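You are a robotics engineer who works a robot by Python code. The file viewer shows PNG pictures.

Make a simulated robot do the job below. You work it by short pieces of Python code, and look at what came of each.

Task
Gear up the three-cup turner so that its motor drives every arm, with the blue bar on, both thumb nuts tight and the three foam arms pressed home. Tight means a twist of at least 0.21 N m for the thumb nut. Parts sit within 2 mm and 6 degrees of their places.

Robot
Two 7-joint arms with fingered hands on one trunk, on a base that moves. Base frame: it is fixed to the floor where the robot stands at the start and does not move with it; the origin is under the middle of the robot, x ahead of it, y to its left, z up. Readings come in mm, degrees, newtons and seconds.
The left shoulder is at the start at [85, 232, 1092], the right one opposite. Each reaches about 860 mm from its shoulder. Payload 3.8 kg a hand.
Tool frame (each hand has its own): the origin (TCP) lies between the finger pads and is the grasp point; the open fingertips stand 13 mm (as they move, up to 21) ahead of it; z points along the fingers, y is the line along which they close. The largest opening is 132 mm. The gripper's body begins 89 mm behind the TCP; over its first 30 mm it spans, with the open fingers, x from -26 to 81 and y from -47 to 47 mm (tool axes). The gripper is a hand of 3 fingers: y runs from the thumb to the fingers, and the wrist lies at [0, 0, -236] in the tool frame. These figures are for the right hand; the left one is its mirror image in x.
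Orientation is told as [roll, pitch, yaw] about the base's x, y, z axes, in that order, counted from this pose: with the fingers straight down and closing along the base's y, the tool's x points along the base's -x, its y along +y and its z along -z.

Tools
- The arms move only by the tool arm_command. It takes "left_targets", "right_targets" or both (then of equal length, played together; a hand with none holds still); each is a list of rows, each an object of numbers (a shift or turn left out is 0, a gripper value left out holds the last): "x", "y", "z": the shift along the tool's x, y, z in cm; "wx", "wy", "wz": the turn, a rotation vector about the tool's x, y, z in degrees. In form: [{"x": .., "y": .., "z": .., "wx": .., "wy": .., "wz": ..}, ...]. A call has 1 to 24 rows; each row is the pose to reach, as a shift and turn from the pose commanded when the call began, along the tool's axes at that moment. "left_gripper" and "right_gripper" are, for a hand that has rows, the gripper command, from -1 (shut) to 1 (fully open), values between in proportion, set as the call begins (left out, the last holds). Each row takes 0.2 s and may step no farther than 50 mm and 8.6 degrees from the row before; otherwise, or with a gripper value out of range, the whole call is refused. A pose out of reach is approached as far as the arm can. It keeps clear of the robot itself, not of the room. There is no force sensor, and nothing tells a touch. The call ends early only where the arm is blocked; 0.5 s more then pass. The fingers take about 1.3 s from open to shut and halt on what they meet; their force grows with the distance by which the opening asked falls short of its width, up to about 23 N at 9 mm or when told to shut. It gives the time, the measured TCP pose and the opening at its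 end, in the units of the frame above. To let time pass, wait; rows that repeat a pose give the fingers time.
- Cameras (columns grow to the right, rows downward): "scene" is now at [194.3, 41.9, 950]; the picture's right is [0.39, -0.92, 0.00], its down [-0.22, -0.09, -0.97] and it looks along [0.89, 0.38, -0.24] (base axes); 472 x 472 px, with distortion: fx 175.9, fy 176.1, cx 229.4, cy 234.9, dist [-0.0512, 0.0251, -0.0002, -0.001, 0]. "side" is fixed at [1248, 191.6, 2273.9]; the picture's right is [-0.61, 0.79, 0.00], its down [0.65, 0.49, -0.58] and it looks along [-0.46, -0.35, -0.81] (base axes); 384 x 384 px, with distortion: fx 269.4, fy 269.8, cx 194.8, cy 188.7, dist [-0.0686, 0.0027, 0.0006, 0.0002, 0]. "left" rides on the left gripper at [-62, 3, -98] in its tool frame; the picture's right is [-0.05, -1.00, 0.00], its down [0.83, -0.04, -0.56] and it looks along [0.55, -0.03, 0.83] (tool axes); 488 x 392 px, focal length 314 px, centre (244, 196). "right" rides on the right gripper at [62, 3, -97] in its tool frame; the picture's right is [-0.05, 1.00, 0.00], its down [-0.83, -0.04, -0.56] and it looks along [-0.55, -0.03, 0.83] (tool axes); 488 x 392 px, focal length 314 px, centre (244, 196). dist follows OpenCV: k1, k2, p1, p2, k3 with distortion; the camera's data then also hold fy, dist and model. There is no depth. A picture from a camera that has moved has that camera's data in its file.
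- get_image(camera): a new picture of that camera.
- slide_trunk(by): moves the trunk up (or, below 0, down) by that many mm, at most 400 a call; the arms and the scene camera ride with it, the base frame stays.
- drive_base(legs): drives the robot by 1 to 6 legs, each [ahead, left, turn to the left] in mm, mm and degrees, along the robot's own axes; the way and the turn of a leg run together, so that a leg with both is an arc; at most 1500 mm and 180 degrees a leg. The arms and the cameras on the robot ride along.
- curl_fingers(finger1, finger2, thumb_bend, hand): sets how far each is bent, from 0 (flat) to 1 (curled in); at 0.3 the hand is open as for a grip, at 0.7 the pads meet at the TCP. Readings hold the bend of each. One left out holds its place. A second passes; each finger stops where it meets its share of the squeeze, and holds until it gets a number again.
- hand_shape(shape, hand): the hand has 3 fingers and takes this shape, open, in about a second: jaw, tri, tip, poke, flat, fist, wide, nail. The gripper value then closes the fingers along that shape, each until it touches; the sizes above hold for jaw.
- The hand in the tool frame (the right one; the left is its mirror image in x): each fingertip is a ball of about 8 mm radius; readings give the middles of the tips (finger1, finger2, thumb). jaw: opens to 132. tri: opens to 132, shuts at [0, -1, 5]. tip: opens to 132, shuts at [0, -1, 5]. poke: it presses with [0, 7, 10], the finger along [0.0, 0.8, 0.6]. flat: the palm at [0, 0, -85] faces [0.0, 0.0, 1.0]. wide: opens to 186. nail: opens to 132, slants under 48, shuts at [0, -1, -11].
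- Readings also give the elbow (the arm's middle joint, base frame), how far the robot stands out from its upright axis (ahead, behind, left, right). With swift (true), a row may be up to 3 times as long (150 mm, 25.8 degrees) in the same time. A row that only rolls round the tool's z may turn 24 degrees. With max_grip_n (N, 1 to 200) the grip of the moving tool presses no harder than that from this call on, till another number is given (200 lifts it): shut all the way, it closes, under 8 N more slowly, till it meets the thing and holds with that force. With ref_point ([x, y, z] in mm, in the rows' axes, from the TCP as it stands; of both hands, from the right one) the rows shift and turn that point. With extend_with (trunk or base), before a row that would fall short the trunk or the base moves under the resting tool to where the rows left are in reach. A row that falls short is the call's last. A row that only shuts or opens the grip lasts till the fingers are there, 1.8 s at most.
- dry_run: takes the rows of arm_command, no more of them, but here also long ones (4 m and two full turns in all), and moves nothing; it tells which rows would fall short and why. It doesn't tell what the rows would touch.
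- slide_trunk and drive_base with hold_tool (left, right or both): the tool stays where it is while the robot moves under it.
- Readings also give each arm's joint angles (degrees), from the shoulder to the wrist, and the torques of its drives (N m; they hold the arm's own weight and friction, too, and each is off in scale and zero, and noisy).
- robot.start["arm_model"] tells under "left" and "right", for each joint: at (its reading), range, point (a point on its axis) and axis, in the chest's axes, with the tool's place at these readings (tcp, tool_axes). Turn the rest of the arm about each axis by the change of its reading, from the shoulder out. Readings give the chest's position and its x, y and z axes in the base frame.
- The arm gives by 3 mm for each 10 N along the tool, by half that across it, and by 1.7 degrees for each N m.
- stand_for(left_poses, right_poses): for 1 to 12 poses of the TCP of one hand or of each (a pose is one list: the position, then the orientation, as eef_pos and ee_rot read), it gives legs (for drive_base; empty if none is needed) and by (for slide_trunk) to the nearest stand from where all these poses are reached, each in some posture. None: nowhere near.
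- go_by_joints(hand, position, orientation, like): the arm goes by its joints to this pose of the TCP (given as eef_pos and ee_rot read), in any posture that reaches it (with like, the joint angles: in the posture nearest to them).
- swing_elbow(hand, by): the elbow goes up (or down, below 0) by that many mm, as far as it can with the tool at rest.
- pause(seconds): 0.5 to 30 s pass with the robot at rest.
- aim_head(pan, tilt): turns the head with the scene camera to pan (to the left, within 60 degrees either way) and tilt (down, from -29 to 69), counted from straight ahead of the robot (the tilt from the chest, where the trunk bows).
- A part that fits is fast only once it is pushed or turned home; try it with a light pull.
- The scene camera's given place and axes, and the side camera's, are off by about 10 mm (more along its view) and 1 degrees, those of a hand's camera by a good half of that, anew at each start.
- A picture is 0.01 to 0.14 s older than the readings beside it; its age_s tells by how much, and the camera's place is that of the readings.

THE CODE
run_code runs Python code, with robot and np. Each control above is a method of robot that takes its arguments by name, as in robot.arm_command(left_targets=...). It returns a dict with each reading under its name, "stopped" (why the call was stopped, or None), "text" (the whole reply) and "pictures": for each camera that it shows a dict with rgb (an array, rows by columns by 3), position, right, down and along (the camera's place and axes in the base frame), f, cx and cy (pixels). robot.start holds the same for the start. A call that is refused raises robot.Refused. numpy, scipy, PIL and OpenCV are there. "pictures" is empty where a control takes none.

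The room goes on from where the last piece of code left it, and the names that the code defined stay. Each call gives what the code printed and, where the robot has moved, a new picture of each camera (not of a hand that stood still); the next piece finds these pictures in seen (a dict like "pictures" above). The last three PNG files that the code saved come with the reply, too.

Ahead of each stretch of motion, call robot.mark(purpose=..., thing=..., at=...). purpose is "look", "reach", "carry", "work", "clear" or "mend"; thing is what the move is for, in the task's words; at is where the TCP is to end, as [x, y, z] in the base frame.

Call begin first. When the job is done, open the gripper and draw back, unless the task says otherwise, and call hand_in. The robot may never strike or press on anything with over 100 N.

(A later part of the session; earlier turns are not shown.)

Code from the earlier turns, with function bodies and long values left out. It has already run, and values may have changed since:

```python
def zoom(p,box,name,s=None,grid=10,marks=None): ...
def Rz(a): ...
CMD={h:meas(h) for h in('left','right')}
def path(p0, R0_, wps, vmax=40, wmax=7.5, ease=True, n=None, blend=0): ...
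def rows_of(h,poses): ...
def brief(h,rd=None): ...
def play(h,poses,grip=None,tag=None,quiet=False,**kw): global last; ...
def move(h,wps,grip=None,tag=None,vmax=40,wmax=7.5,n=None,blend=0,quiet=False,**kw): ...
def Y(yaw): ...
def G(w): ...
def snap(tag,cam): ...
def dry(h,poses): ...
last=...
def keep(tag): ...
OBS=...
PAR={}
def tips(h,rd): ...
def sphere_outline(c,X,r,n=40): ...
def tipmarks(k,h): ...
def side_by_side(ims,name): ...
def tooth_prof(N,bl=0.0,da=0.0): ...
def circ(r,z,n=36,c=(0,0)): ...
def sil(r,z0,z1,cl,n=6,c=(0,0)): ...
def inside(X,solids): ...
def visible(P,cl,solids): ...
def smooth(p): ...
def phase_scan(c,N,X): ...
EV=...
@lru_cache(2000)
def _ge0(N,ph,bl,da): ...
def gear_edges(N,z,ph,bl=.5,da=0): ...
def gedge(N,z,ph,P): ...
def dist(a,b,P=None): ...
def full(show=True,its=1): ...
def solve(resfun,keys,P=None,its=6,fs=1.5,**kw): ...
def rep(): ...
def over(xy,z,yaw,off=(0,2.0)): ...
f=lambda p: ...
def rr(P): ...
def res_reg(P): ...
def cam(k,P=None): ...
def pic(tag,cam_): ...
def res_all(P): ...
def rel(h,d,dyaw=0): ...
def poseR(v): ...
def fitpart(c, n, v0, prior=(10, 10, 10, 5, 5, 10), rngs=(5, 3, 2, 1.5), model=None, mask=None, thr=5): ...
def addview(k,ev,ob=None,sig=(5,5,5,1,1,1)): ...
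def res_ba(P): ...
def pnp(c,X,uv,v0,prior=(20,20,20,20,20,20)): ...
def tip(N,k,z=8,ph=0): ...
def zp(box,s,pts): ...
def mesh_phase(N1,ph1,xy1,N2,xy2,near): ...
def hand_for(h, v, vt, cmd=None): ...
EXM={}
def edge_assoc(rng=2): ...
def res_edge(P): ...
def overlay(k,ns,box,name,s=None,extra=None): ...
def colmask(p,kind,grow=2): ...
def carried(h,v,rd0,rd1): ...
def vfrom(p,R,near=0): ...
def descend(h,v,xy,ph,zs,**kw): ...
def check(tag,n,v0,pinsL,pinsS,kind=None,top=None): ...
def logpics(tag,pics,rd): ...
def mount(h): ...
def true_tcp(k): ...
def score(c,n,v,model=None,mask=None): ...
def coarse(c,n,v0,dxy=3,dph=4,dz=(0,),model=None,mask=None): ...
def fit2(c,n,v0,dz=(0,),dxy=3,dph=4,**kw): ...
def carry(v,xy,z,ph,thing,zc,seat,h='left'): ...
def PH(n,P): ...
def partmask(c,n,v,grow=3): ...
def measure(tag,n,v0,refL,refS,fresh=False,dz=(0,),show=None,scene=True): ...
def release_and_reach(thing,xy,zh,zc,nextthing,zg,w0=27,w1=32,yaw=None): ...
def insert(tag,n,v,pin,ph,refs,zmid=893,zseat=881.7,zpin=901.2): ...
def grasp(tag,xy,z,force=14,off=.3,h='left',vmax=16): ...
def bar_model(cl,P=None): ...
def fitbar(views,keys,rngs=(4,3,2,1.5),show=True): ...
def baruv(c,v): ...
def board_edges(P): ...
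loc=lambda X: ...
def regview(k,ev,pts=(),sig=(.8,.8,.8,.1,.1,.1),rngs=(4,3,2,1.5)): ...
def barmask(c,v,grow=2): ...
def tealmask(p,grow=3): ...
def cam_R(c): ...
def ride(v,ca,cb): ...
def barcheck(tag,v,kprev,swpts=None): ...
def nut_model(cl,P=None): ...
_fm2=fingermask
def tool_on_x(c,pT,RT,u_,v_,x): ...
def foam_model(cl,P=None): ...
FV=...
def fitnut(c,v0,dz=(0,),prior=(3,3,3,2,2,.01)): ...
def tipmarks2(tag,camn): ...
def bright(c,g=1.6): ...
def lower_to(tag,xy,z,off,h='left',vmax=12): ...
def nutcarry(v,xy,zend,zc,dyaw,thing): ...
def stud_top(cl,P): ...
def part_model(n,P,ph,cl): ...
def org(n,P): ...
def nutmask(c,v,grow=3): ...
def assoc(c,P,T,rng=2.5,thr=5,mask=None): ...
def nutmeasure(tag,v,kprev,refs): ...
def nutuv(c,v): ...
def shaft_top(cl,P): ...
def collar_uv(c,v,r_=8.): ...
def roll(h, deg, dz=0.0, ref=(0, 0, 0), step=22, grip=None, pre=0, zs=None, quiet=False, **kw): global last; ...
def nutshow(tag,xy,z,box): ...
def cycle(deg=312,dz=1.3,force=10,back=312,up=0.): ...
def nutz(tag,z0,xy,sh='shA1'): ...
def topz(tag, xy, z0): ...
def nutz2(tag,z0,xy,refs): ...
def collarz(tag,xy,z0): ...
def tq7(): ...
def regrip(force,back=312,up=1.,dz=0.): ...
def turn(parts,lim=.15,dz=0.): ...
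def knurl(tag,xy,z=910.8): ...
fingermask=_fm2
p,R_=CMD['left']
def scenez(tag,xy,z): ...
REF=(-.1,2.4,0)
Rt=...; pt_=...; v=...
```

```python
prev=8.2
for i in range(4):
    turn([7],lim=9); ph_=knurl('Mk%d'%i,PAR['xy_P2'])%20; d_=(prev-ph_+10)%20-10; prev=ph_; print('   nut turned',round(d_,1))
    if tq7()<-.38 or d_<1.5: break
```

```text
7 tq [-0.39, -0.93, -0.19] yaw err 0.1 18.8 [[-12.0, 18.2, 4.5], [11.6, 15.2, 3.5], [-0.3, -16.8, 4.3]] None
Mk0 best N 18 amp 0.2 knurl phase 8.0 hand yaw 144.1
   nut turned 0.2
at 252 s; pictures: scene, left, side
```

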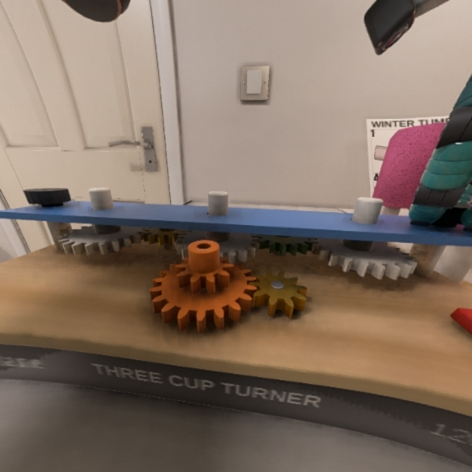

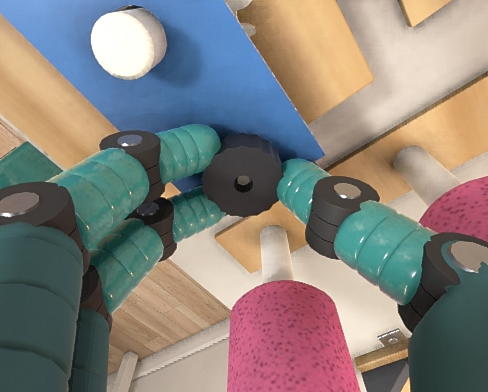

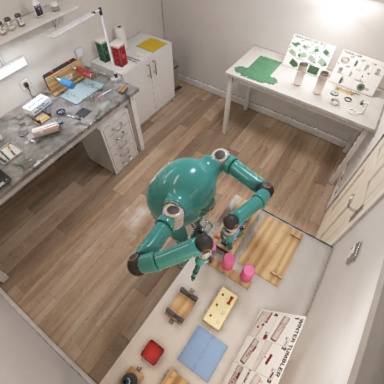

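```python
def retighten(tag,xy,back=50,refs=('bar','brd'),zt=14.5,yt=2.4,steps=5):
    roll('left',-back,dz=-.5,ref=REF,grip=G(30),pre=2,step=23,quiet=True)
    snap(tag,'left'); v=nutz2(tag,910.7,xy,list(refs)); pt_,Rt=true_tcp((tag,'left')); nt=Rt.T@(v[:3]-pt_); print('nut in tool',nt.round(2))
    p,R_=CMD['left']; d=np.clip(nt-[0,yt,zt],-1.5,1.5); t=(p+R_@d,R_)
    play('left',[t]*5,grip=-1,max_grip_n=200,quiet=True); print('gripped',last['left_fingertips'],last['left_joint torques'])
    prev=knurl(tag+'g',xy)%20; tot=0
    for i in range(steps):
        turn([7],lim=9); ph_=knurl(tag+str(i),xy)%20; d_=(prev-ph_+10)%20-10; prev=ph_; tot+=d_; print('   nut turned',round(d_,1),round(tot,1))
        if tq7()<-.4 or (i>=1 and d_<2): break
retighten('Ml',PAR['xy_P2'],refs=('bar','brd','shA3'))
```

```text
Ml nut [660.38 -30.68 910.79  -0.58   0.69] z on axis 910.61 tcp [659.8 -27.6 925.6] d [-0.46  1.18  0.93 -0.07  0.04 -0.05]
nut in tool [-0.09  3.23 14.85]
gripped [[-12.0, 17.6, 4.9], [11.6, 18.9, 5.5], [-0.1, -17.1, 3.8]] [15.34, 5.03, 5.9, -1.67, -0.2, 0.05, 0.02]
Mlg best N 18 amp 0.26 knurl phase 9.1 hand yaw -166.0
7 tq [0.08, -0.48, -0.14] yaw err 0.3 19.3 [[-12.0, 17.6, 4.9], [12.2, 17.2, 5.6], [-0.1, -17.1, 3.8]] None
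Ml0 best N 18 amp 0.26 knurl phase 6.6 hand yaw -172.7
   nut turned 2.5 2.5
7 tq [-0.07, -0.09, -0.26] yaw err 0.1 19.3 [[-12.0, 17.6, 4.9], [12.2, 17.2, 5.6], [-0.1, -17.1, 3.8]] None
Ml1 best N 18 amp 0.26 knurl phase 0.4 hand yaw -179.9
   nut turned 6.2 8.7
7 tq [-0.03, -0.01, -0.2] yaw err 0.7 19.3 [[-12.0, 17.6, 4.9], [12.2, 17.2, 5.6], [-0.1, -17.1, 3.8]] None
Ml2 best N 18 amp 0.27 knurl phase 15.3 hand yaw 173.7
   nut turned 5.1 13.8
7 tq [-0.17, -0.13, -0.23] yaw err 0.6 19.3 [[-12.0, 17.6, 4.9], [12.2, 17.2, 5.6], [-0.1, -17.1, 3.8]] None
Ml3 best N 18 amp 0.27 knurl phase 8.9 hand yaw 166.6
   nut turned 6.4 20.2
7 tq [0.54, -0.06, -0.22] yaw err 0.5 19.3 [[-12.0, 17.6, 4.9], [12.2, 17.2, 5.6], [-0.1, -17.1, 3.8]] None
Ml4 best N 18 amp 0.28 knurl phase 3.9 hand yaw 159.5
   nut turned 5.0 25.2
at 260 s; pictures: scene, left, side
```

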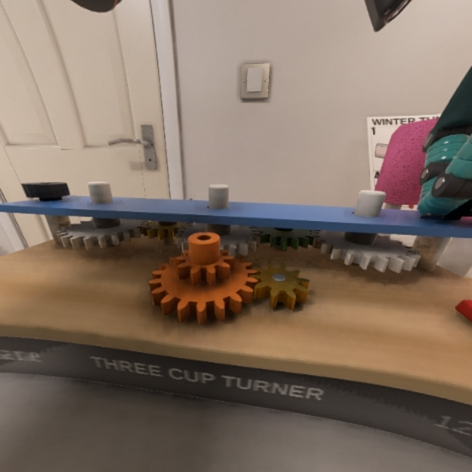

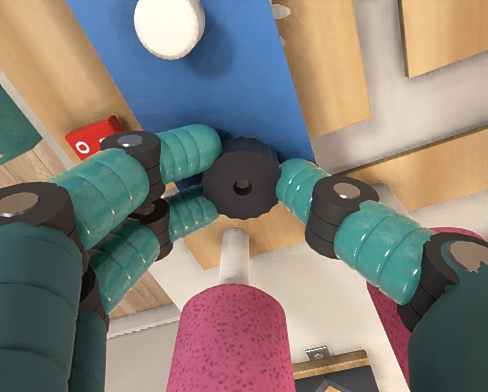

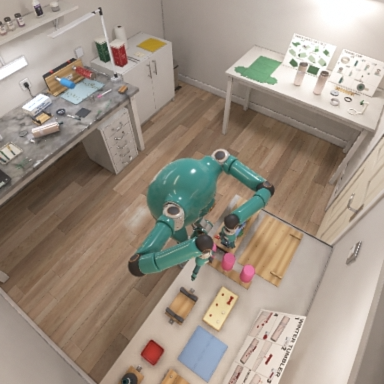

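```python
prev=3.9
for i in range(3):
    turn([7],lim=9); ph_=knurl('Mm%d'%i,PAR['xy_P2'])%20; d_=(prev-ph_+10)%20-10; prev=ph_; print('   nut turned',round(d_,1))
    if tq7()<-.36 or d_<2.5: break
```

```text
7 tq [0.44, 0.02, -0.39] yaw err 0.9 19.3 [[-12.0, 17.6, 4.9], [12.2, 17.2, 5.6], [-0.1, -17.1, 3.8]] None
Mm0 best N 18 amp 0.28 knurl phase 18.5 hand yaw 152.9
   nut turned 5.4
at 260 s; pictures: scene, left, side
```

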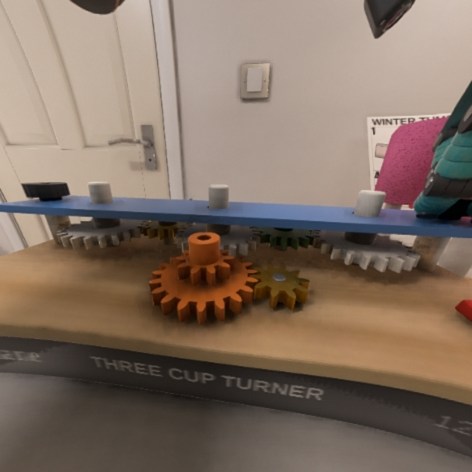

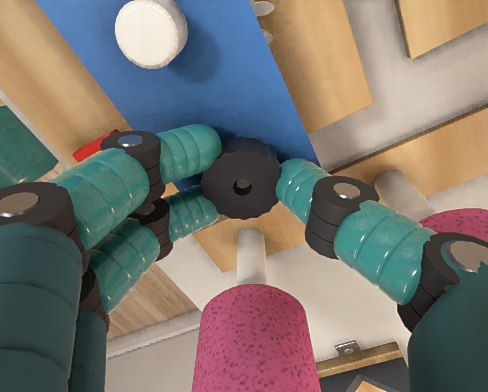

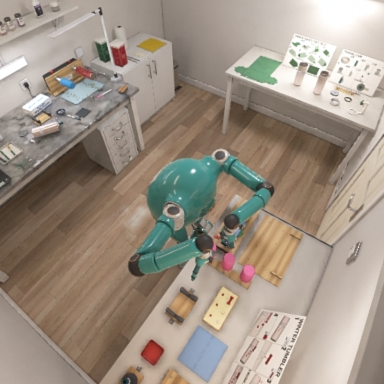

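```python
p0,Rc=CMD['left']
robot.mark(purpose='clear',thing='second thumb nut',at=[float(p0[0]),float(p0[1]),962.])
play('left',[CMD['left']],grip=G(30),quiet=True)
tg=over(PAR['xy_P1'],942,-150,(0,2.4))
robot.mark(purpose='reach',thing='first thumb nut',at=[float(tg[0][0]),float(tg[0][1]),925.3])
ps=path(p0,Rc,[(np.r_[p0[:2],962],Rc),(np.r_[tg[0][:2],962],tg[1]),tg],vmax=36,blend=.6)
print(np.array([p[0] for p in ps]).round(0).tolist())
r=play('left',ps,grip=G(33))
snap('Nt','left'); k=('Nt','left'); PAR['d_Nt_left']=np.zeros(6)
v,uv=fitnut(cam(k),np.r_[PAR['xy_P1'],910.7,0,0,0],dz=(-1.5,0,1.5),prior=(3,3,3,.2,.2,.01)); pt_,Rt=true_tcp(k); nt=Rt.T@(v[:3]-pt_); print('nut in tool',nt.round(2))
```

```text
[[662.0, -30.0, 943.0], [646.0, -31.0, 961.0], [612.0, -33.0, 962.0], [577.0, -35.0, 962.0], [543.0, -37.0, 962.0], [508.0, -39.0, 962.0], [473.0, -41.0, 962.0], [439.0, -43.0, 962.0], [404.0, -45.0, 962.0], [370.0, -47.0, 962.0], [341.0, -48.0, 956.0], [338.0, -48.0, 942.0]]
t=264.3 left pos [336.7 -48.6 942.2] rot [0.0, 0.0, -150.2] meas-cmd [-1.2 -0.1  0.2] w 33.0 tips [[-12.2, 25.8, 4.7], [11.9, 24.1, 4.9], [0.1, -24.1, 3.9]]
   q [109.2, 82.5, -59.1, 136.0, 109.4, -93.8, -72.6] tq [10.41, 2.75, 4.53, -2.24, -0.01, 0.04, 0.03] el [52.2, -140.4, 1146.4] stopped None {"left joints allow a turn about the tool's z of": [100.0, -250.0]}
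nut pose [340.36 -50.97 911.26   0.16   0.15  -0.  ] sd [0.08 0.06 0.15 0.18 0.18 0.01] n 135 med 0.36
nut in tool [ 0.41  3.67 30.89]
at 264 s; pictures: scene, left, side
```

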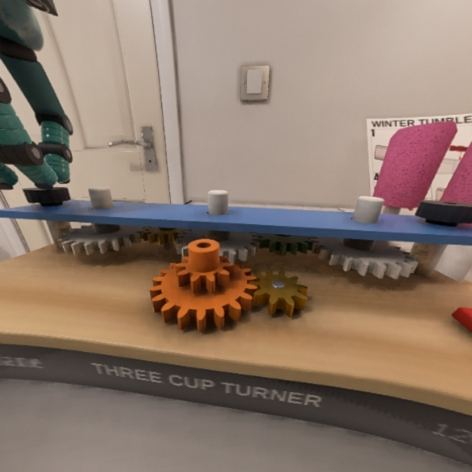

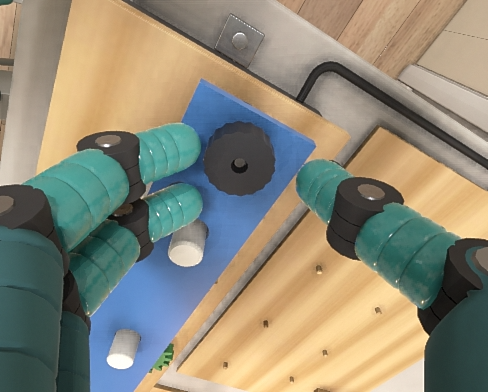

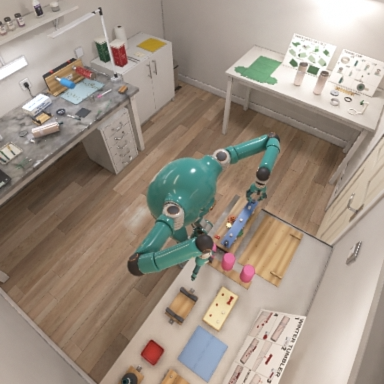

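```python
p,R_=CMD['left']; axis=p+R_@(nt-[0,0,14.5]); Rn=Rz(8.5)@R_; t=(axis-Rn@np.array([0,2.4,0]),Rn)
r=move('left',[((p+t[0])/2*[1,1,1]+np.r_[(t[0]-p)[:2]/2,0],Rn),t],vmax=9,quiet=True)
robot.mark(purpose='work',thing='first thumb nut',at=[float(x) for x in t[0]])
snap('Nu','left'); v=nutz2('Nu',910.7,PAR['xy_P1'],['bar','brd','shA1']); pt_,Rt=true_tcp(('Nu','left')); nt=Rt.T@(v[:3]-pt_); print('nut in tool',nt.round(2))
p,R_=CMD['left']; t=(p+R_@np.clip(nt-[0,2.4,14.5],-1.5,1.5),R_)
play('left',[t]*5,grip=-1,max_grip_n=200,quiet=True); print('gripped',last['left_fingertips'],last['left_joint torques'])
prev=knurl('Nug',PAR['xy_P1'])%20; tot=0
for i in range(6):
    turn([7],lim=9); ph_=knurl('Nv'+str(i),PAR['xy_P1'])%20; d_=(prev-ph_+10)%20-10; prev=ph_; tot+=d_; print('   nut turned',round(d_,1),round(tot,1))
    if tq7()<-.34 or (i>=1 and d_<1.5): break
```

```text
Nu nut [339.07 -50.93 910.59  -0.4    0.2 ] z on axis 910.6 tcp [338.  -49.  925.2] d [ 0.19  0.69  0.01 -0.04 -0.03  0.12]
nut in tool [-0.41  2.22 14.58]
gripped [[-11.3, 16.7, 5.3], [12.2, 18.2, 5.8], [-0.2, -17.2, 3.8]] [10.07, 4.34, 4.68, -1.91, -0.01, 0.15, 0.05]
Nug best N 18 amp 0.28 knurl phase 14.1 hand yaw -141.3
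7 tq [0.05, 0.63, -0.14] yaw err 0.3 19.0 [[-11.3, 16.7, 5.3], [12.2, 18.2, 5.8], [-0.2, -17.2, 3.8]] None
Nv0 best N 18 amp 0.26 knurl phase 13.3 hand yaw -148.2
   nut turned 0.8 0.8
7 tq [-0.13, 0.75, -0.33] yaw err 0.6 19.0 [[-11.3, 16.7, 5.3], [12.2, 18.2, 5.8], [-0.2, -17.2, 3.8]] None
Nv1 best N 18 amp 0.27 knurl phase 10.1 hand yaw -154.9
   nut turned 3.1 3.9
7 tq [0.35, 0.76, -0.35] yaw err 0.8 19.0 [[-11.3, 16.7, 5.3], [13.2, 16.3, 5.1], [-0.2, -17.2, 3.8]] None
Nv2 best N 18 amp 0.29 knurl phase 5.6 hand yaw -161.7
   nut turned 4.5 8.4
at 270 s; pictures: scene, left, side
```

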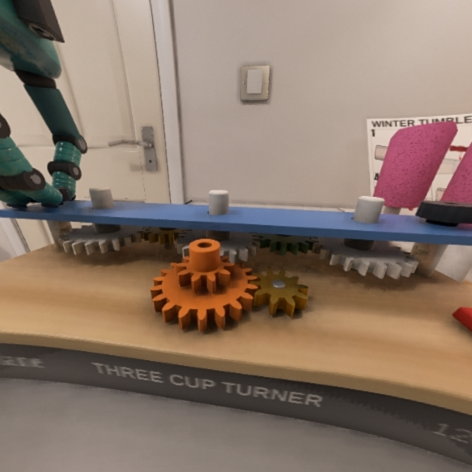

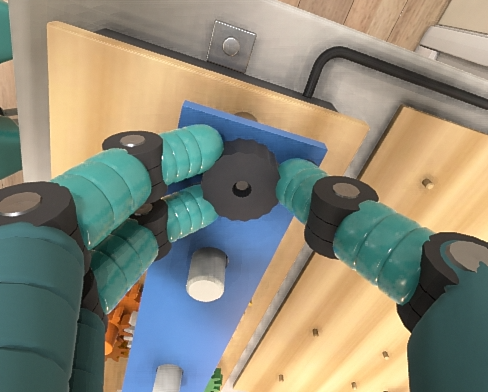

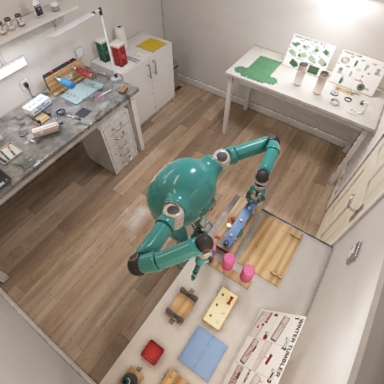

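```python
def play2(pl,pr,gl=None,gr=None,**kw):
    global last
    a=dict(left_targets=rows_of('left',pl),right_targets=rows_of('right',pr))
    if gl is not None: a['left_gripper']=gl
    if gr is not None: a['right_gripper']=gr
    rd=robot.arm_command(**a,**kw); last=rd; CMD['left']=pl[-1]; CMD['right']=pr[-1]; brief('left'); brief('right'); return rd
p0,Rc=CMD['left']
robot.mark(purpose='clear',thing='first thumb nut',at=[215.,-90.,1010.])
play('left',[CMD['left']],grip=G(31),quiet=True)
tg=over(PAR['xy_F1'],1042,50,(0,.5))
pl=path(p0,Rc,[(np.r_[p0[:2],975],Rc),([215,-90,1010],Y(-160))],n=9,blend=.5)
pr=path(*CMD['right'],[tg],n=9)
print(dry('left',pl).split('\n')[0],dry('right',pr+[(tg[0]-[0,0,z],tg[1]) for z in(40,80,105)]).split('\n')[0])
robot.mark(purpose='reach',thing='first foam arm',at=[float(tg[0][0]),float(tg[0][1]),940.])
r=play2(pl,pr,gr=G(84))
```

```text
every row is in reach every row is in reach
t=273.0 left pos [ 215.   -89.1 1010. ] rot [-0.1, -0.1, -160.0] meas-cmd [0.  0.9 0. ] w 31.3 tips [[-11.6, 24.3, 5.1], [11.6, 24.1, 4.7], [-0.6, -24.9, 4.2]]
   q [106.9, 112.3, -50.5, 133.6, 122.5, -99.0, -110.1] tq [5.61, 3.28, 4.37, -3.52, -0.12, -0.01, 0.07] el [7.9, -295.0, 1184.0] stopped None {"left joints allow a turn about the tool's z of": [60.0, -280.0], "right joints allow a turn about the tool's z of": [140.0, -210.0]}
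t=273.0 right pos [ 763.2  -70.7 1043.3] rot [0.0, -0.4, 49.9] meas-cmd [ 0.6 -1.3  1.3] w 82.7 tips [[12.2, 50.0, 6.5], [-11.8, 49.9, 5.8], [0.5, -50.9, 4.6]]
   q [126.9, 92.3, -56.8, 134.8, 129.3, -102.3, 31.5] tq [9.5, 1.25, 5.09, -3.98, -0.03, 0.24, -0.01] el [1039.6, -134.4, 1199.6] stopped None {"left joints allow a turn about the tool's z of": [60.0, -280.0], "right joints allow a turn about the tool's z of": [140.0, -210.0]}
at 273 s; pictures: scene, right, left, side
```

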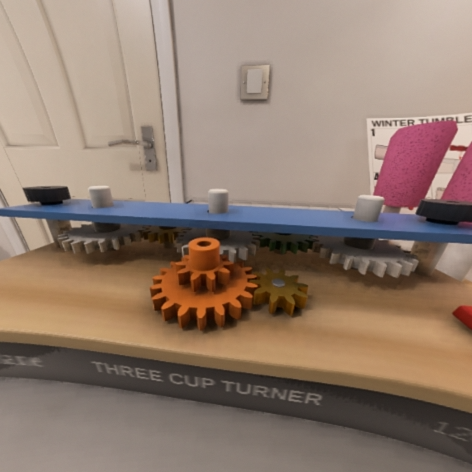

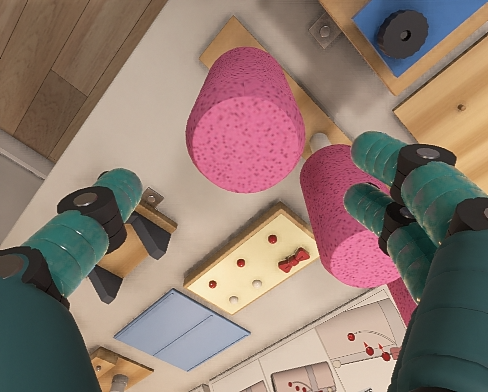

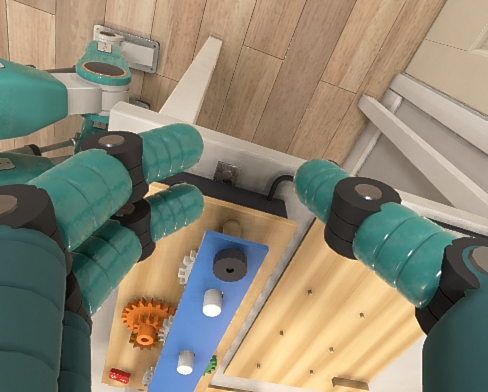

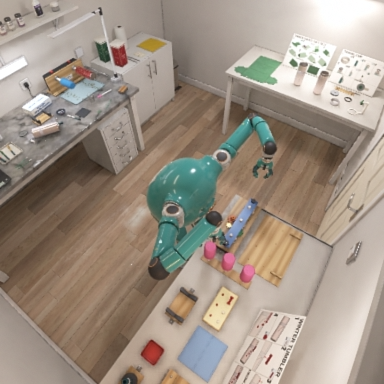

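```python
keep('Fa')
PAR['s_F']=np.array([31.06,10.39,71.,179.5,26.5,6.,29.,2.]) # R, tube r, foam bottom, top, top flat r, top chamfer h, bottom r, bottom chamfer h
def foam_model(cl,P=None):
    Rf,rt,z0,z1,Rt_,ct,Rb,cb=(P or PAR)['s_F']
    E=[sil(Rf,z0+5,z1-10,cl,24),sil(rt,2,69,cl,14),circ(rt,0,20)]
    t=np.linspace(0,2*np.pi,60,endpoint=False); D=np.hypot(*cl[:2]); tow=(np.cos(t)*cl[0]+np.sin(t)*cl[1])/D
    def add(r_,z,kk): a,b=circ(r_,z,60); E.append((a[kk],b[kk]))
    if cl[2]>185:
        add(Rt_,z1,tow<-.1); add(Rf,z1-ct,tow>.55); add(Rf,z0+cb,tow>31/D+.15)
    else:
        add(Rt_,z1,tow>.3); add(Rb,z0,(tow>.3) if cl[2]>71 else (tow<-.3))
    return np.concatenate([e[0] for e in E]),np.concatenate([e[1] for e in E]),[('c',rt-.2,-1,z0+3),('c',Rf-.5,z0+3,z1-8)]
PLN={'N1@':'P1','N2@':'P2'}
_pm7=part_model; _org7=org; _PH7=PH
def part_model(n,P,ph,cl): return nut_model(cl,P) if n in PLN else _pm7(n,P,ph,cl)
def org(n,P): return np.r_[P['xy_'+PLN[n]],910.65] if n in PLN else _org7(n,P)
def PH(n,P): return [0,0] if n in PLN else _PH7(n,P)
k=('Fa','right'); PAR['d_Fa_right']=np.zeros(6); OBS[k]={}
overlay(k,['F1','F2','N2@','bar','brd'],(170,0,488,300),'a.png',4)
```

```text
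at 273 s; pictures: a.png
```

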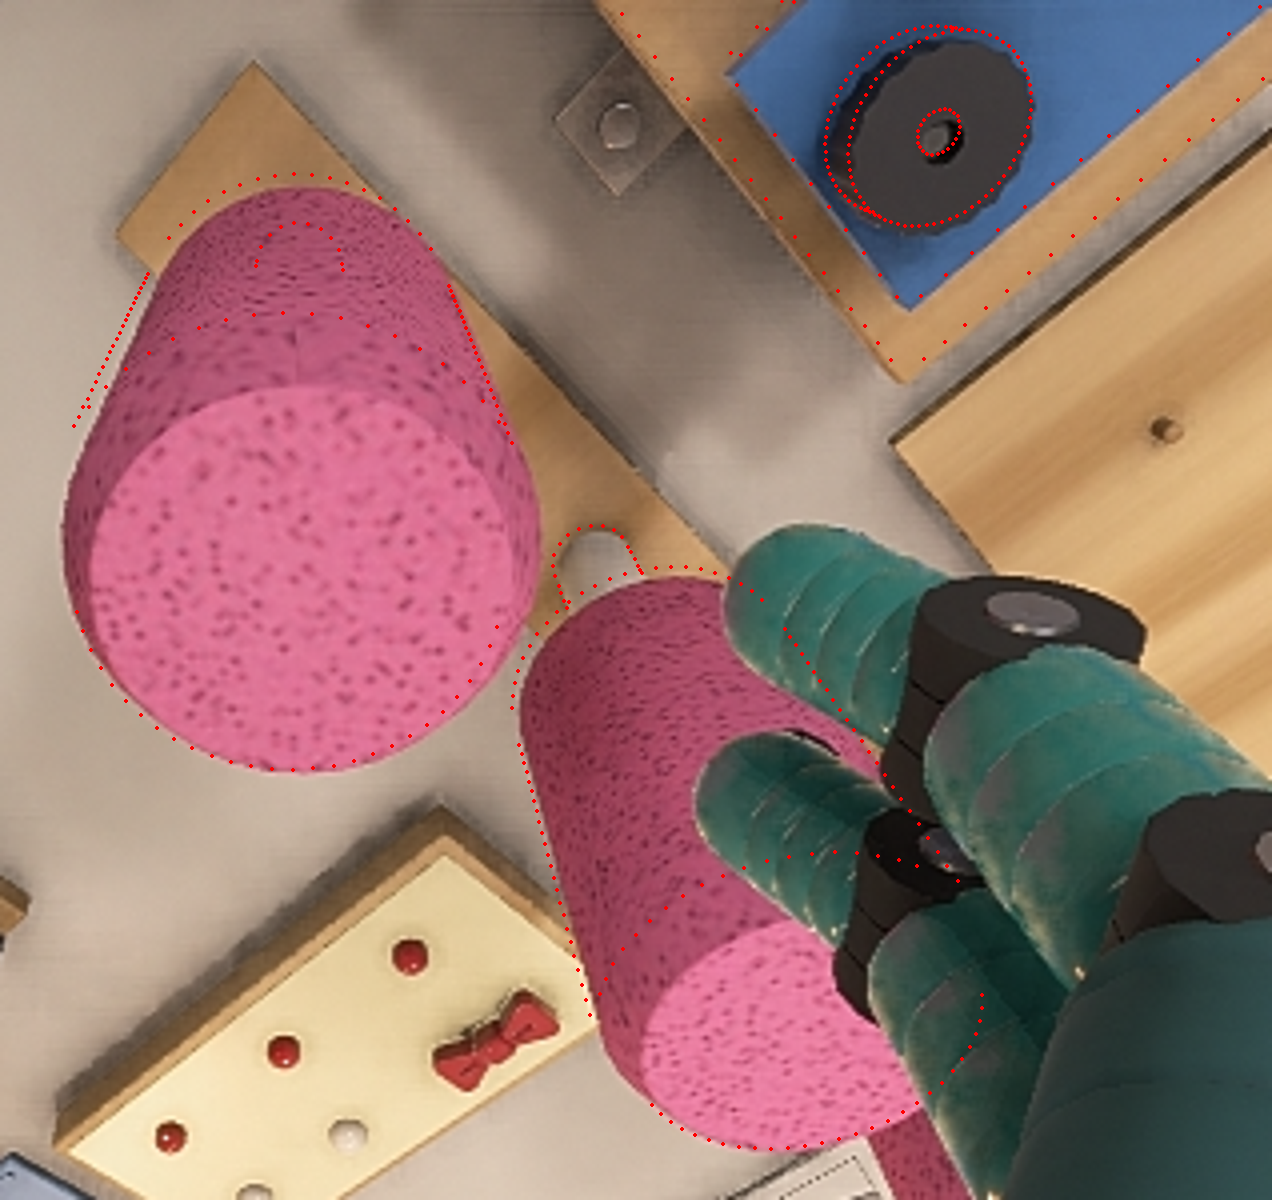

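```python
def foam_model(cl,P=None):
    Rf,rt,z0,z1,Rt_,ct,Rb,cb=(P or PAR)['s_F']
    E=[sil(Rf,z0+5,z1-10,cl,24),sil(rt,2,69,cl,14),circ(rt,0,20)]
    t=np.linspace(0,2*np.pi,60,endpoint=False); D=np.hypot(*cl[:2]); tow=(np.cos(t)*cl[0]+np.sin(t)*cl[1])/D
    def add(r_,z,kk): a,b=circ(r_,z,60); E.append((a[kk],b[kk]))
    if cl[2]>185:
        add(Rt_,z1,tow>-2); add(Rf,z0+cb,tow>31/D+.15)
    else:
        add(Rt_,z1,tow>.3); add(Rb,z0,(tow>.3) if cl[2]>71 else (tow<-.3))
    return np.concatenate([e[0] for e in E]),np.concatenate([e[1] for e in E]),[('c',rt-.2,-1,z0+3),('c',Rf-.7,z0+4,z1-8)]
PAR['s_F'][4]=25; PAR['s_F'][3]=180.5
fingermask=tealmask
regview(k,['N2@','bar','brd'],sig=(2,2,2,.2,.2,.2),rngs=(5,3,2))
fingermask=_fm2
FV2=dict(FV); FV2.update({k:['F1','F2','bar','brd'],('Mj','left'):['F1','bar','shA3'],('Md','left'):['F1','brd'],('Na','scene'):['F2']})
for kk in FV2: PAR.setdefault('d_%s_%s'%kk,np.zeros(6))
FV2[('start','right')]=['F1','F2','W2','O','M','A1','I1','A2','I2','A3','C','P2']; FV2[('drv','right')]=['F2','F3','W3','O','G','W2']
dk=['d_Fa_right','d_park_right','d_start_right','d_drv_right','d_Mj_left','d_Md_left']
save=dict(EV); EV.clear(); EV.update(FV2); S0=PAR['s_F'].copy()
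def f(P): return np.r_[res_edge(P),np.concatenate([P[d]/np.array([.6,.6,.6,.1,.1,.1]) for d in dk]),P['m_right']/np.array([4,4,7,.6,.6,.6]),(P['s_F']-S0)/3]
for rng in(5,3,2,1.5):
    edge_assoc(rng); o,s_=solve(f,['s_F','xy_F1','xy_F2','xy_F3','m_right']+dk,its=3)
print({k:PAR[k].round(2) for k in s_},np.median(abs(o.fun))); EV.clear(); EV.update(save)
overlay(k,['F1','F2','N2@','bar','brd'],(170,0,488,300),'a.png',3)
print(true_tcp(k)[0])
```

```text
('Fa', 'right') d [ 5.52 -0.71 -1.31 -0.28  1.57 -0.15] [0.59 0.38 0.52 0.11 0.12 0.13] med 0.6 {'N2@': 141, 'bar': 29, 'brd': 35} 
{'s_F': array([ 30.94,  10.39,  70.32, 179.32,  26.02,   6.  ,  27.11,   3.79]), 'xy_F1': array([761.14, -69.09]), 'xy_F2': array([754.98,  40.54]), 'xy_F3': array([748.43, 150.46]), 'm_right': array([ 2.53, -0.58, -6.96,  0.23, -0.51, -0.08]), 'd_Fa_right': array([-0.5 , -0.7 ,  0.45, -0.04,  0.01, -0.18]), 'd_park_right': array([-0.69, -0.45, -0.22, -0.02, -0.05, -0.14]), 'd_start_right': array([ 2.42, -0.23,  0.15,  0.02,  0.04,  0.14]), 'd_drv_right': array([ 0.26,  0.23, -0.34,  0.11,  0.04,  0.16]), 'd_Mj_left': array([-0.17, -0.12,  0.14,  0.26,  0.39, -0.21]), 'd_Md_left': array([-2.43,  0.02,  0.95,  0.02, -0.15,  0.22])} 0.35692619555183536
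[ 761.48471911  -69.60821401 1044.60628136]
at 273 s; pictures: a.png
```

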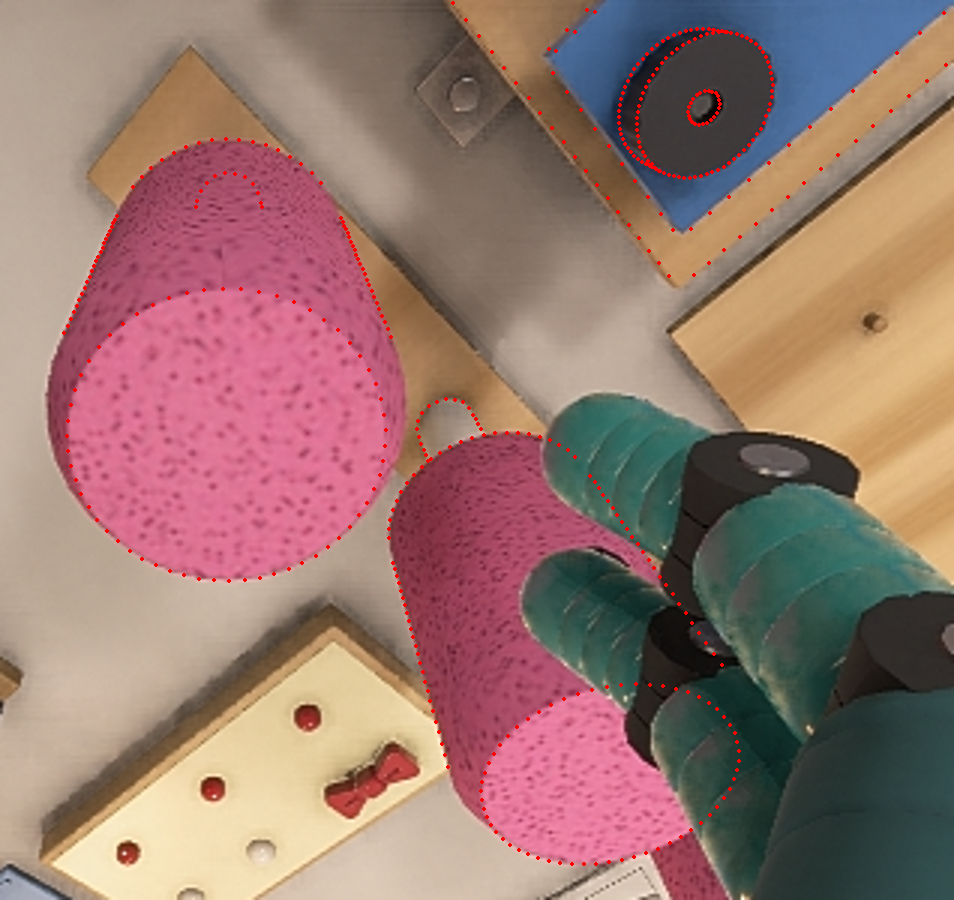

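```python
def foamfit(c,v0,rngs=(5,3,2,1.5),prior=(3,3,3,3,3,.01),mask=None):
    return fitpart(c,'foam',v0,model=foam_model,rngs=rngs,prior=prior,mask=fingermask(c) if mask is None else mask)
r=lower_to('Fa',PAR['xy_F1'],958,.3,h='right',vmax=25)
snap('Fb','right'); k=('Fb','right'); PAR['d_Fb_right']=np.zeros(6)
v0,uv=foamfit(cam(k),np.r_[org('F1',PAR),0,0,0],prior=(3,3,3,.3,.3,.01)); pt_,Rt=true_tcp(k); print('axis in tool',(Rt.T@(v0[:3]+poseR(v0)@[0,0,127]-pt_)).round(2))
r=play('right',[CMD['right']]*6,grip=-1,max_grip_n=200)
snap('Fc','right'); k=('Fc','right'); PAR['d_Fc_right']=np.zeros(6)
v,uv=foamfit(cam(k),ride(v0,cam(('Fb','right')),cam(k))*[1,1,1,1,1,0])
zoom(cam(k),(60,0,440,392),'a.png',2,grid=0,marks=uv)
```

```text
shift [ -0.1   0.3 -86.6]
t=274.5 right pos [761.4 -69.2 954.8] rot [0.2, -0.3, 50.1] meas-cmd [-1.1 -0.1 -0.6] w 82.7 tips [[12.2, 50.0, 6.5], [-11.8, 49.9, 5.8], [0.5, -50.9, 4.6]]
   q [109.3, 93.0, -54.0, 144.0, 116.6, -93.3, 32.9] tq [10.57, 4.51, 4.66, -3.09, 0.02, 0.23, -0.01] el [1054.9, -133.1, 1162.4] stopped None {"right joints allow a turn about the tool's z of": [140.0, -210.0]}
foam pose [762.41 -68.29 826.08   0.13  -0.11   0.  ] sd [0.08 0.07 0.04 0.03 0.03 0.01] n 126 med 0.23
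axis in tool [ 0.92 -0.14  4.98]
t=277.2 right pos [761.3 -69.3 955. ] rot [0.2, -0.3, 50.1] meas-cmd [-1.2 -0.2 -0.4] w 54.2 tips [[11.6, 33.6, 5.5], [-11.6, 33.6, 4.6], [0.3, -37.2, 4.0]]
   q [109.4, 93.0, -54.1, 144.0, 116.6, -93.3, 32.9] tq [10.28, 3.82, 5.25, -3.07, 0.0, 0.18, 0.05] el [1052.5, -133.4, 1163.6] stopped None {"right joints allow a turn about the tool's z of": [140.0, -210.0]}
foam pose [762.55 -68.35 826.58  -0.    -0.18  -0.  ] sd [0.08 0.08 0.04 0.03 0.03 0.01] n 113 med 0.31
at 277 s; pictures: scene, right, side, a.png
```

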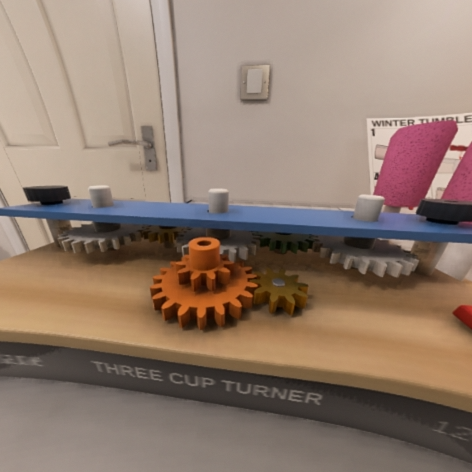

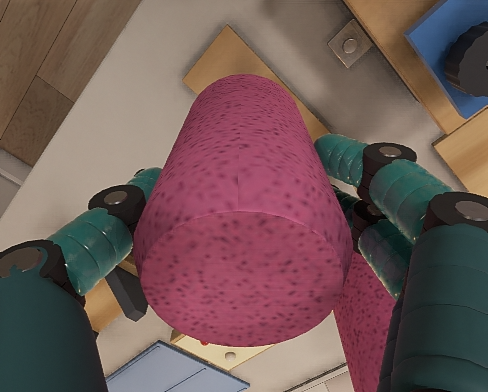

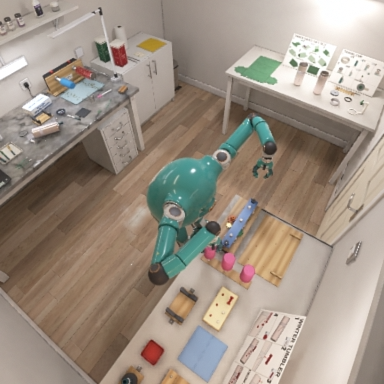

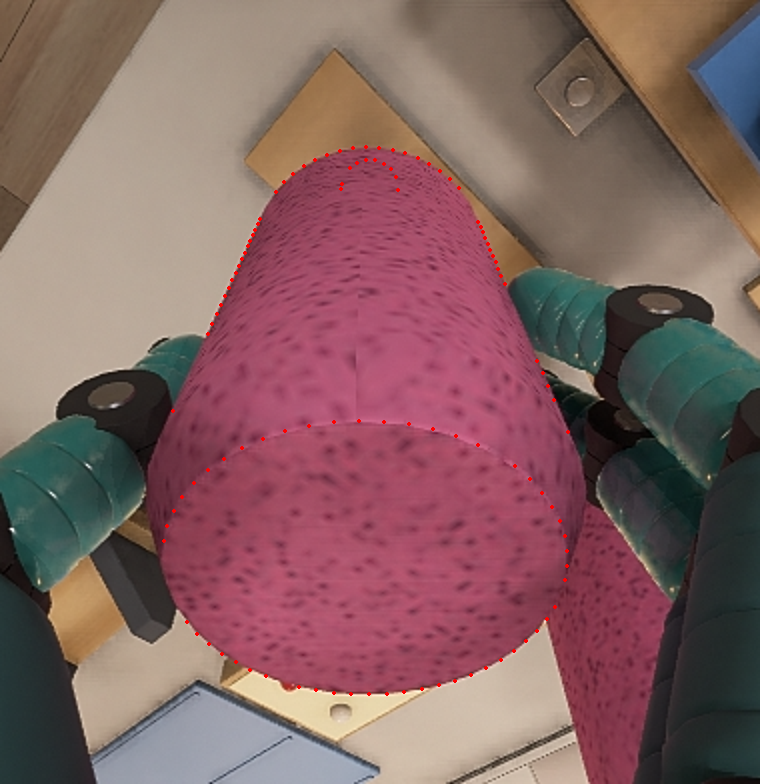

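```python
def foamcarry(v,xy,thing,dyaw=0,zc=952,zh=937):
    tg=hand_for('right',v,np.r_[xy,zh,0,0,dyaw]); p0,Rc=CMD['right']; zt=p0[2]+zc-v[2]
    robot.mark(purpose='carry',thing=thing,at=[float(tg[0][0]),float(tg[0][1]),float(tg[0][2]-zh+912)])
    ps=[(p0+[0,0,6],Rc)]+path(p0+[0,0,6],Rc,[(np.r_[p0[:2],zt],Rc),(np.r_[tg[0][:2],zt],tg[1]),tg],vmax=34,blend=.6)
    print(np.array([p[0] for p in ps]).round(0).tolist()); d=dry('right',ps).split('\n')[0]; print(d)
    if d.startswith('every'): return play('right',ps)
vprev=v; kprev=('Fc','right')
r=foamcarry(v,PAR['xy_A1'],'first foam arm')
```

```text
[[762.0, -69.0, 961.0], [762.0, -69.0, 978.0], [762.0, -69.0, 1012.0], [762.0, -69.0, 1046.0], [757.0, -69.0, 1074.0], [730.0, -67.0, 1081.0], [696.0, -65.0, 1081.0], [663.0, -63.0, 1081.0], [629.0, -62.0, 1081.0], [595.0, -60.0, 1081.0], [562.0, -58.0, 1081.0], [528.0, -56.0, 1081.0], [494.0, -54.0, 1081.0], [461.0, -52.0, 1081.0], [427.0, -50.0, 1081.0], [397.0, -48.0, 1077.0], [391.0, -48.0, 1066.0]]
every row is in reach
t=281.1 right pos [ 391.3  -48.6 1067.2] rot [0.1, 0.0, 50.1] meas-cmd [-0.2 -0.5  1.4] w 53.7 tips [[11.6, 33.6, 5.5], [-11.6, 33.6, 4.6], [0.3, -37.2, 4.0]]
   q [145.1, 22.0, -69.1, 82.6, 116.8, -98.8, 49.9] tq [16.53, 9.3, 7.69, -2.72, -0.05, 0.25, 0.11] el [685.1, -24.6, 1241.7] stopped None {"right joints allow a turn about the tool's z of": [140.0, -220.0]}
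at 281 s; pictures: scene, right, side
```

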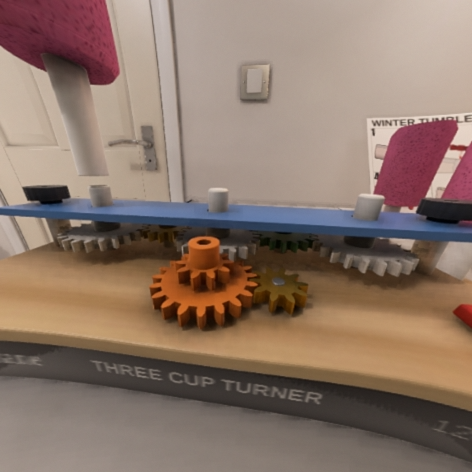

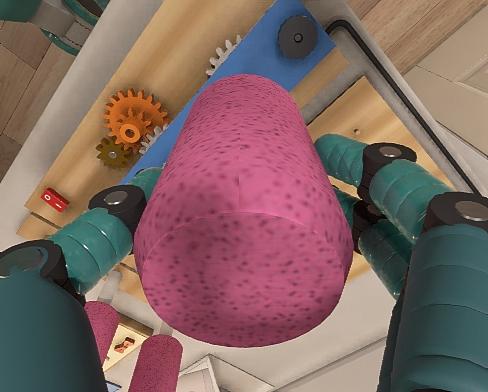

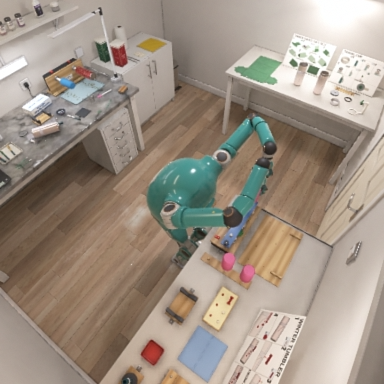

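```python
keep('FA1')
import inspect
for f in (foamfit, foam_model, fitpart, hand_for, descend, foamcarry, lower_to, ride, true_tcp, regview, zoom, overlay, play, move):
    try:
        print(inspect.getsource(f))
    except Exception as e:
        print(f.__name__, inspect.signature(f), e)
print(seen.keys())
from PIL import Image
Image.fromarray(pic('FA1','right')).resize((976,784),Image.LANCZOS).save('r.png')
Image.fromarray(pic('FA1','scene')).resize((944,944),Image.LANCZOS).save('s.png')
```

```text
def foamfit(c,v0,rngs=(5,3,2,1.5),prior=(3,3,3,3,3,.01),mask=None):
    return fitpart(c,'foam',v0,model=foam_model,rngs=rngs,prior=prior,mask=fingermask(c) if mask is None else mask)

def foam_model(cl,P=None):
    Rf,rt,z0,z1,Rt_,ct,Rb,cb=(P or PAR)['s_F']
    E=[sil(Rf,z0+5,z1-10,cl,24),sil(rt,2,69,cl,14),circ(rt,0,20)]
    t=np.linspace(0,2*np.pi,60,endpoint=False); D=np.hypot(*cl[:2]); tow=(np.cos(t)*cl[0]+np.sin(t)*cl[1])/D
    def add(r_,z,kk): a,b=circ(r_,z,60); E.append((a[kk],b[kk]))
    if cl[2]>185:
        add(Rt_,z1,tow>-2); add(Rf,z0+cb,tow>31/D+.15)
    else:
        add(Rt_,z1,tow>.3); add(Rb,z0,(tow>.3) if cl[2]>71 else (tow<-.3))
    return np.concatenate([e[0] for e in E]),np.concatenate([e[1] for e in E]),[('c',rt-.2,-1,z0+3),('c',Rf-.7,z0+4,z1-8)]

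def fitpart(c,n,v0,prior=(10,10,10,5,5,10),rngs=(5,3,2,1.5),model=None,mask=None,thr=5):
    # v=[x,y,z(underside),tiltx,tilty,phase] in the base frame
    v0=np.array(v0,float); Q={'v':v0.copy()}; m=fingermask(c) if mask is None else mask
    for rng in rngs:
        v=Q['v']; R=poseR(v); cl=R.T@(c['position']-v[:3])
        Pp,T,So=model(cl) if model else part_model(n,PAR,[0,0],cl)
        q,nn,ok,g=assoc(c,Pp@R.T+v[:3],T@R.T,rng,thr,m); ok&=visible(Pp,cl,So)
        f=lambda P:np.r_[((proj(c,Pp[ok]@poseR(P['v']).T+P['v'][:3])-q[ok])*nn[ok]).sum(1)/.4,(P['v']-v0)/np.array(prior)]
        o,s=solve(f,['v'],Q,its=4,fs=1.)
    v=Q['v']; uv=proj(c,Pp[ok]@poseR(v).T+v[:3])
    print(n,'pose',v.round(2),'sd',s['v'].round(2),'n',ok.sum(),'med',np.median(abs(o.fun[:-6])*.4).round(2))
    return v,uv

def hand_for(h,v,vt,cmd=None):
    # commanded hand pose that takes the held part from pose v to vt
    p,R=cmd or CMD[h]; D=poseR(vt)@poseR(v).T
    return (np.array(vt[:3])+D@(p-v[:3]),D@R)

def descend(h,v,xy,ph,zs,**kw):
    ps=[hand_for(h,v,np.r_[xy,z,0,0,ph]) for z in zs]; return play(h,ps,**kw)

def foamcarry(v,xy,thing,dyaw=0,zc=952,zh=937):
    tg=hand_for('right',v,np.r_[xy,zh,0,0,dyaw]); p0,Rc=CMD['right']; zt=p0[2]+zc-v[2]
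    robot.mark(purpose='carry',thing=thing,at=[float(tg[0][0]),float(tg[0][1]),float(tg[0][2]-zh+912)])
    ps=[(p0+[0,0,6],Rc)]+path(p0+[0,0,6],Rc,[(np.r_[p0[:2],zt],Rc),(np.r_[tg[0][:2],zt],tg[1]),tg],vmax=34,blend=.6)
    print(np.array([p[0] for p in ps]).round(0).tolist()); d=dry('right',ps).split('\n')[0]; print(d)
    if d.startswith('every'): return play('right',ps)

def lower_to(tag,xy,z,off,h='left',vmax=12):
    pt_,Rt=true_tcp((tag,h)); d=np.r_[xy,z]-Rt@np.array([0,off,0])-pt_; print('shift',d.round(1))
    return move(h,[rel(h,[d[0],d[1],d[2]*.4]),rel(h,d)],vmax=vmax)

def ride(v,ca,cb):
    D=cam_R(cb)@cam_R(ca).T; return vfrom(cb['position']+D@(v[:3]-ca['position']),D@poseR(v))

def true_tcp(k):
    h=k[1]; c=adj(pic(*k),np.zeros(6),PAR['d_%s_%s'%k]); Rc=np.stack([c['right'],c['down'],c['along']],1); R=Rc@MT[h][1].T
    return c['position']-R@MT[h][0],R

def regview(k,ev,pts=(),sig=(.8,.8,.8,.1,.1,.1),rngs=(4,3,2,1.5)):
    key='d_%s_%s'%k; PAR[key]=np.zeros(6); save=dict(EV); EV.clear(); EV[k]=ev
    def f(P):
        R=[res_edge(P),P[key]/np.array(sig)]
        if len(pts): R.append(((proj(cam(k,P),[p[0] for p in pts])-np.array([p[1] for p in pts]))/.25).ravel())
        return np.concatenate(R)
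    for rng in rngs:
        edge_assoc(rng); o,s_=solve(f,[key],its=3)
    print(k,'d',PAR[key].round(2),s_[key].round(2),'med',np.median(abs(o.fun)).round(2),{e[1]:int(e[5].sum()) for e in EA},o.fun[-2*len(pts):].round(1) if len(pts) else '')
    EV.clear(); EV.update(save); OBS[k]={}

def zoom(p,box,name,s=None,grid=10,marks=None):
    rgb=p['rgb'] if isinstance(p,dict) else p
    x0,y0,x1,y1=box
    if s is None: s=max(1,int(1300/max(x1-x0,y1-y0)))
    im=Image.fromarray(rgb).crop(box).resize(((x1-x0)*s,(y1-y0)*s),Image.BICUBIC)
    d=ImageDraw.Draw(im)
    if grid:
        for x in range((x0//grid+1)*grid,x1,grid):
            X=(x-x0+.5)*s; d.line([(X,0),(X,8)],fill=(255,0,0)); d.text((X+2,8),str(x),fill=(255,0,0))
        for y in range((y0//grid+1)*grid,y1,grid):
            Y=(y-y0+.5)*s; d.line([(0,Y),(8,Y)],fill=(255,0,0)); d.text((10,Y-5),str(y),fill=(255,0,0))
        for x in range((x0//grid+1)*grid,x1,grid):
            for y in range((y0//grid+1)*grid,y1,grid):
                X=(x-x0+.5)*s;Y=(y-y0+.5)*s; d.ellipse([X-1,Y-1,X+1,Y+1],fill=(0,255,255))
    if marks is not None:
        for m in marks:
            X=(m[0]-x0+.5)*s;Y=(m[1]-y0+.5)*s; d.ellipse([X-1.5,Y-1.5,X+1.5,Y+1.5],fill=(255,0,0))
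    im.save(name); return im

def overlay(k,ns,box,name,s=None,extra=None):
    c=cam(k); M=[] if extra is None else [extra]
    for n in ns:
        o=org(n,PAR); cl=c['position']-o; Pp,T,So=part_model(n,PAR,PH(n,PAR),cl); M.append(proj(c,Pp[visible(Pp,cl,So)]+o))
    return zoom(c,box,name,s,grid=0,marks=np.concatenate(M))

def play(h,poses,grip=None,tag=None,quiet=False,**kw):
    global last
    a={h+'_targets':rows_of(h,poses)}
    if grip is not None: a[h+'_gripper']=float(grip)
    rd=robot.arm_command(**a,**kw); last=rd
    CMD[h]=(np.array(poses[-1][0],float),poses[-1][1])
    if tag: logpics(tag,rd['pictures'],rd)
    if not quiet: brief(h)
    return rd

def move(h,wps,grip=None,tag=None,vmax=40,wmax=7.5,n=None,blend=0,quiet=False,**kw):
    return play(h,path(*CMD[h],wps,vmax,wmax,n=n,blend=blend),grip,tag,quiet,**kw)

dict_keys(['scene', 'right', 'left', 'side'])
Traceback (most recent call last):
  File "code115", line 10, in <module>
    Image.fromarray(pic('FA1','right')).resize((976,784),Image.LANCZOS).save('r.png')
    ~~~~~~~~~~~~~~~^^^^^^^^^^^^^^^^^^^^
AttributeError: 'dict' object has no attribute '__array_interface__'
at 281 s; pictures: none, as the robot has not moved
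```

```python
Image.fromarray(pic('FA1','right')['rgb']).resize((976,784),Image.LANCZOS).save('r.png')
Image.fromarray(pic('FA1','scene')['rgb']).resize((944,944),Image.LANCZOS).save('s.png')
Image.fromarray(pic('FA1','left')['rgb']).resize((976,784),Image.LANCZOS).save('l.png')
print(vprev,kprev, CMD['right'][0])
```

```text
[762.55039798 -68.34632762 826.58233074  -0.00292001  -0.18004997  -0.00000081] ('Fc', 'right') [ 391.47447833  -48.05776927 1065.81105233]
at 281 s; pictures: r.png, s.png, l.png
```

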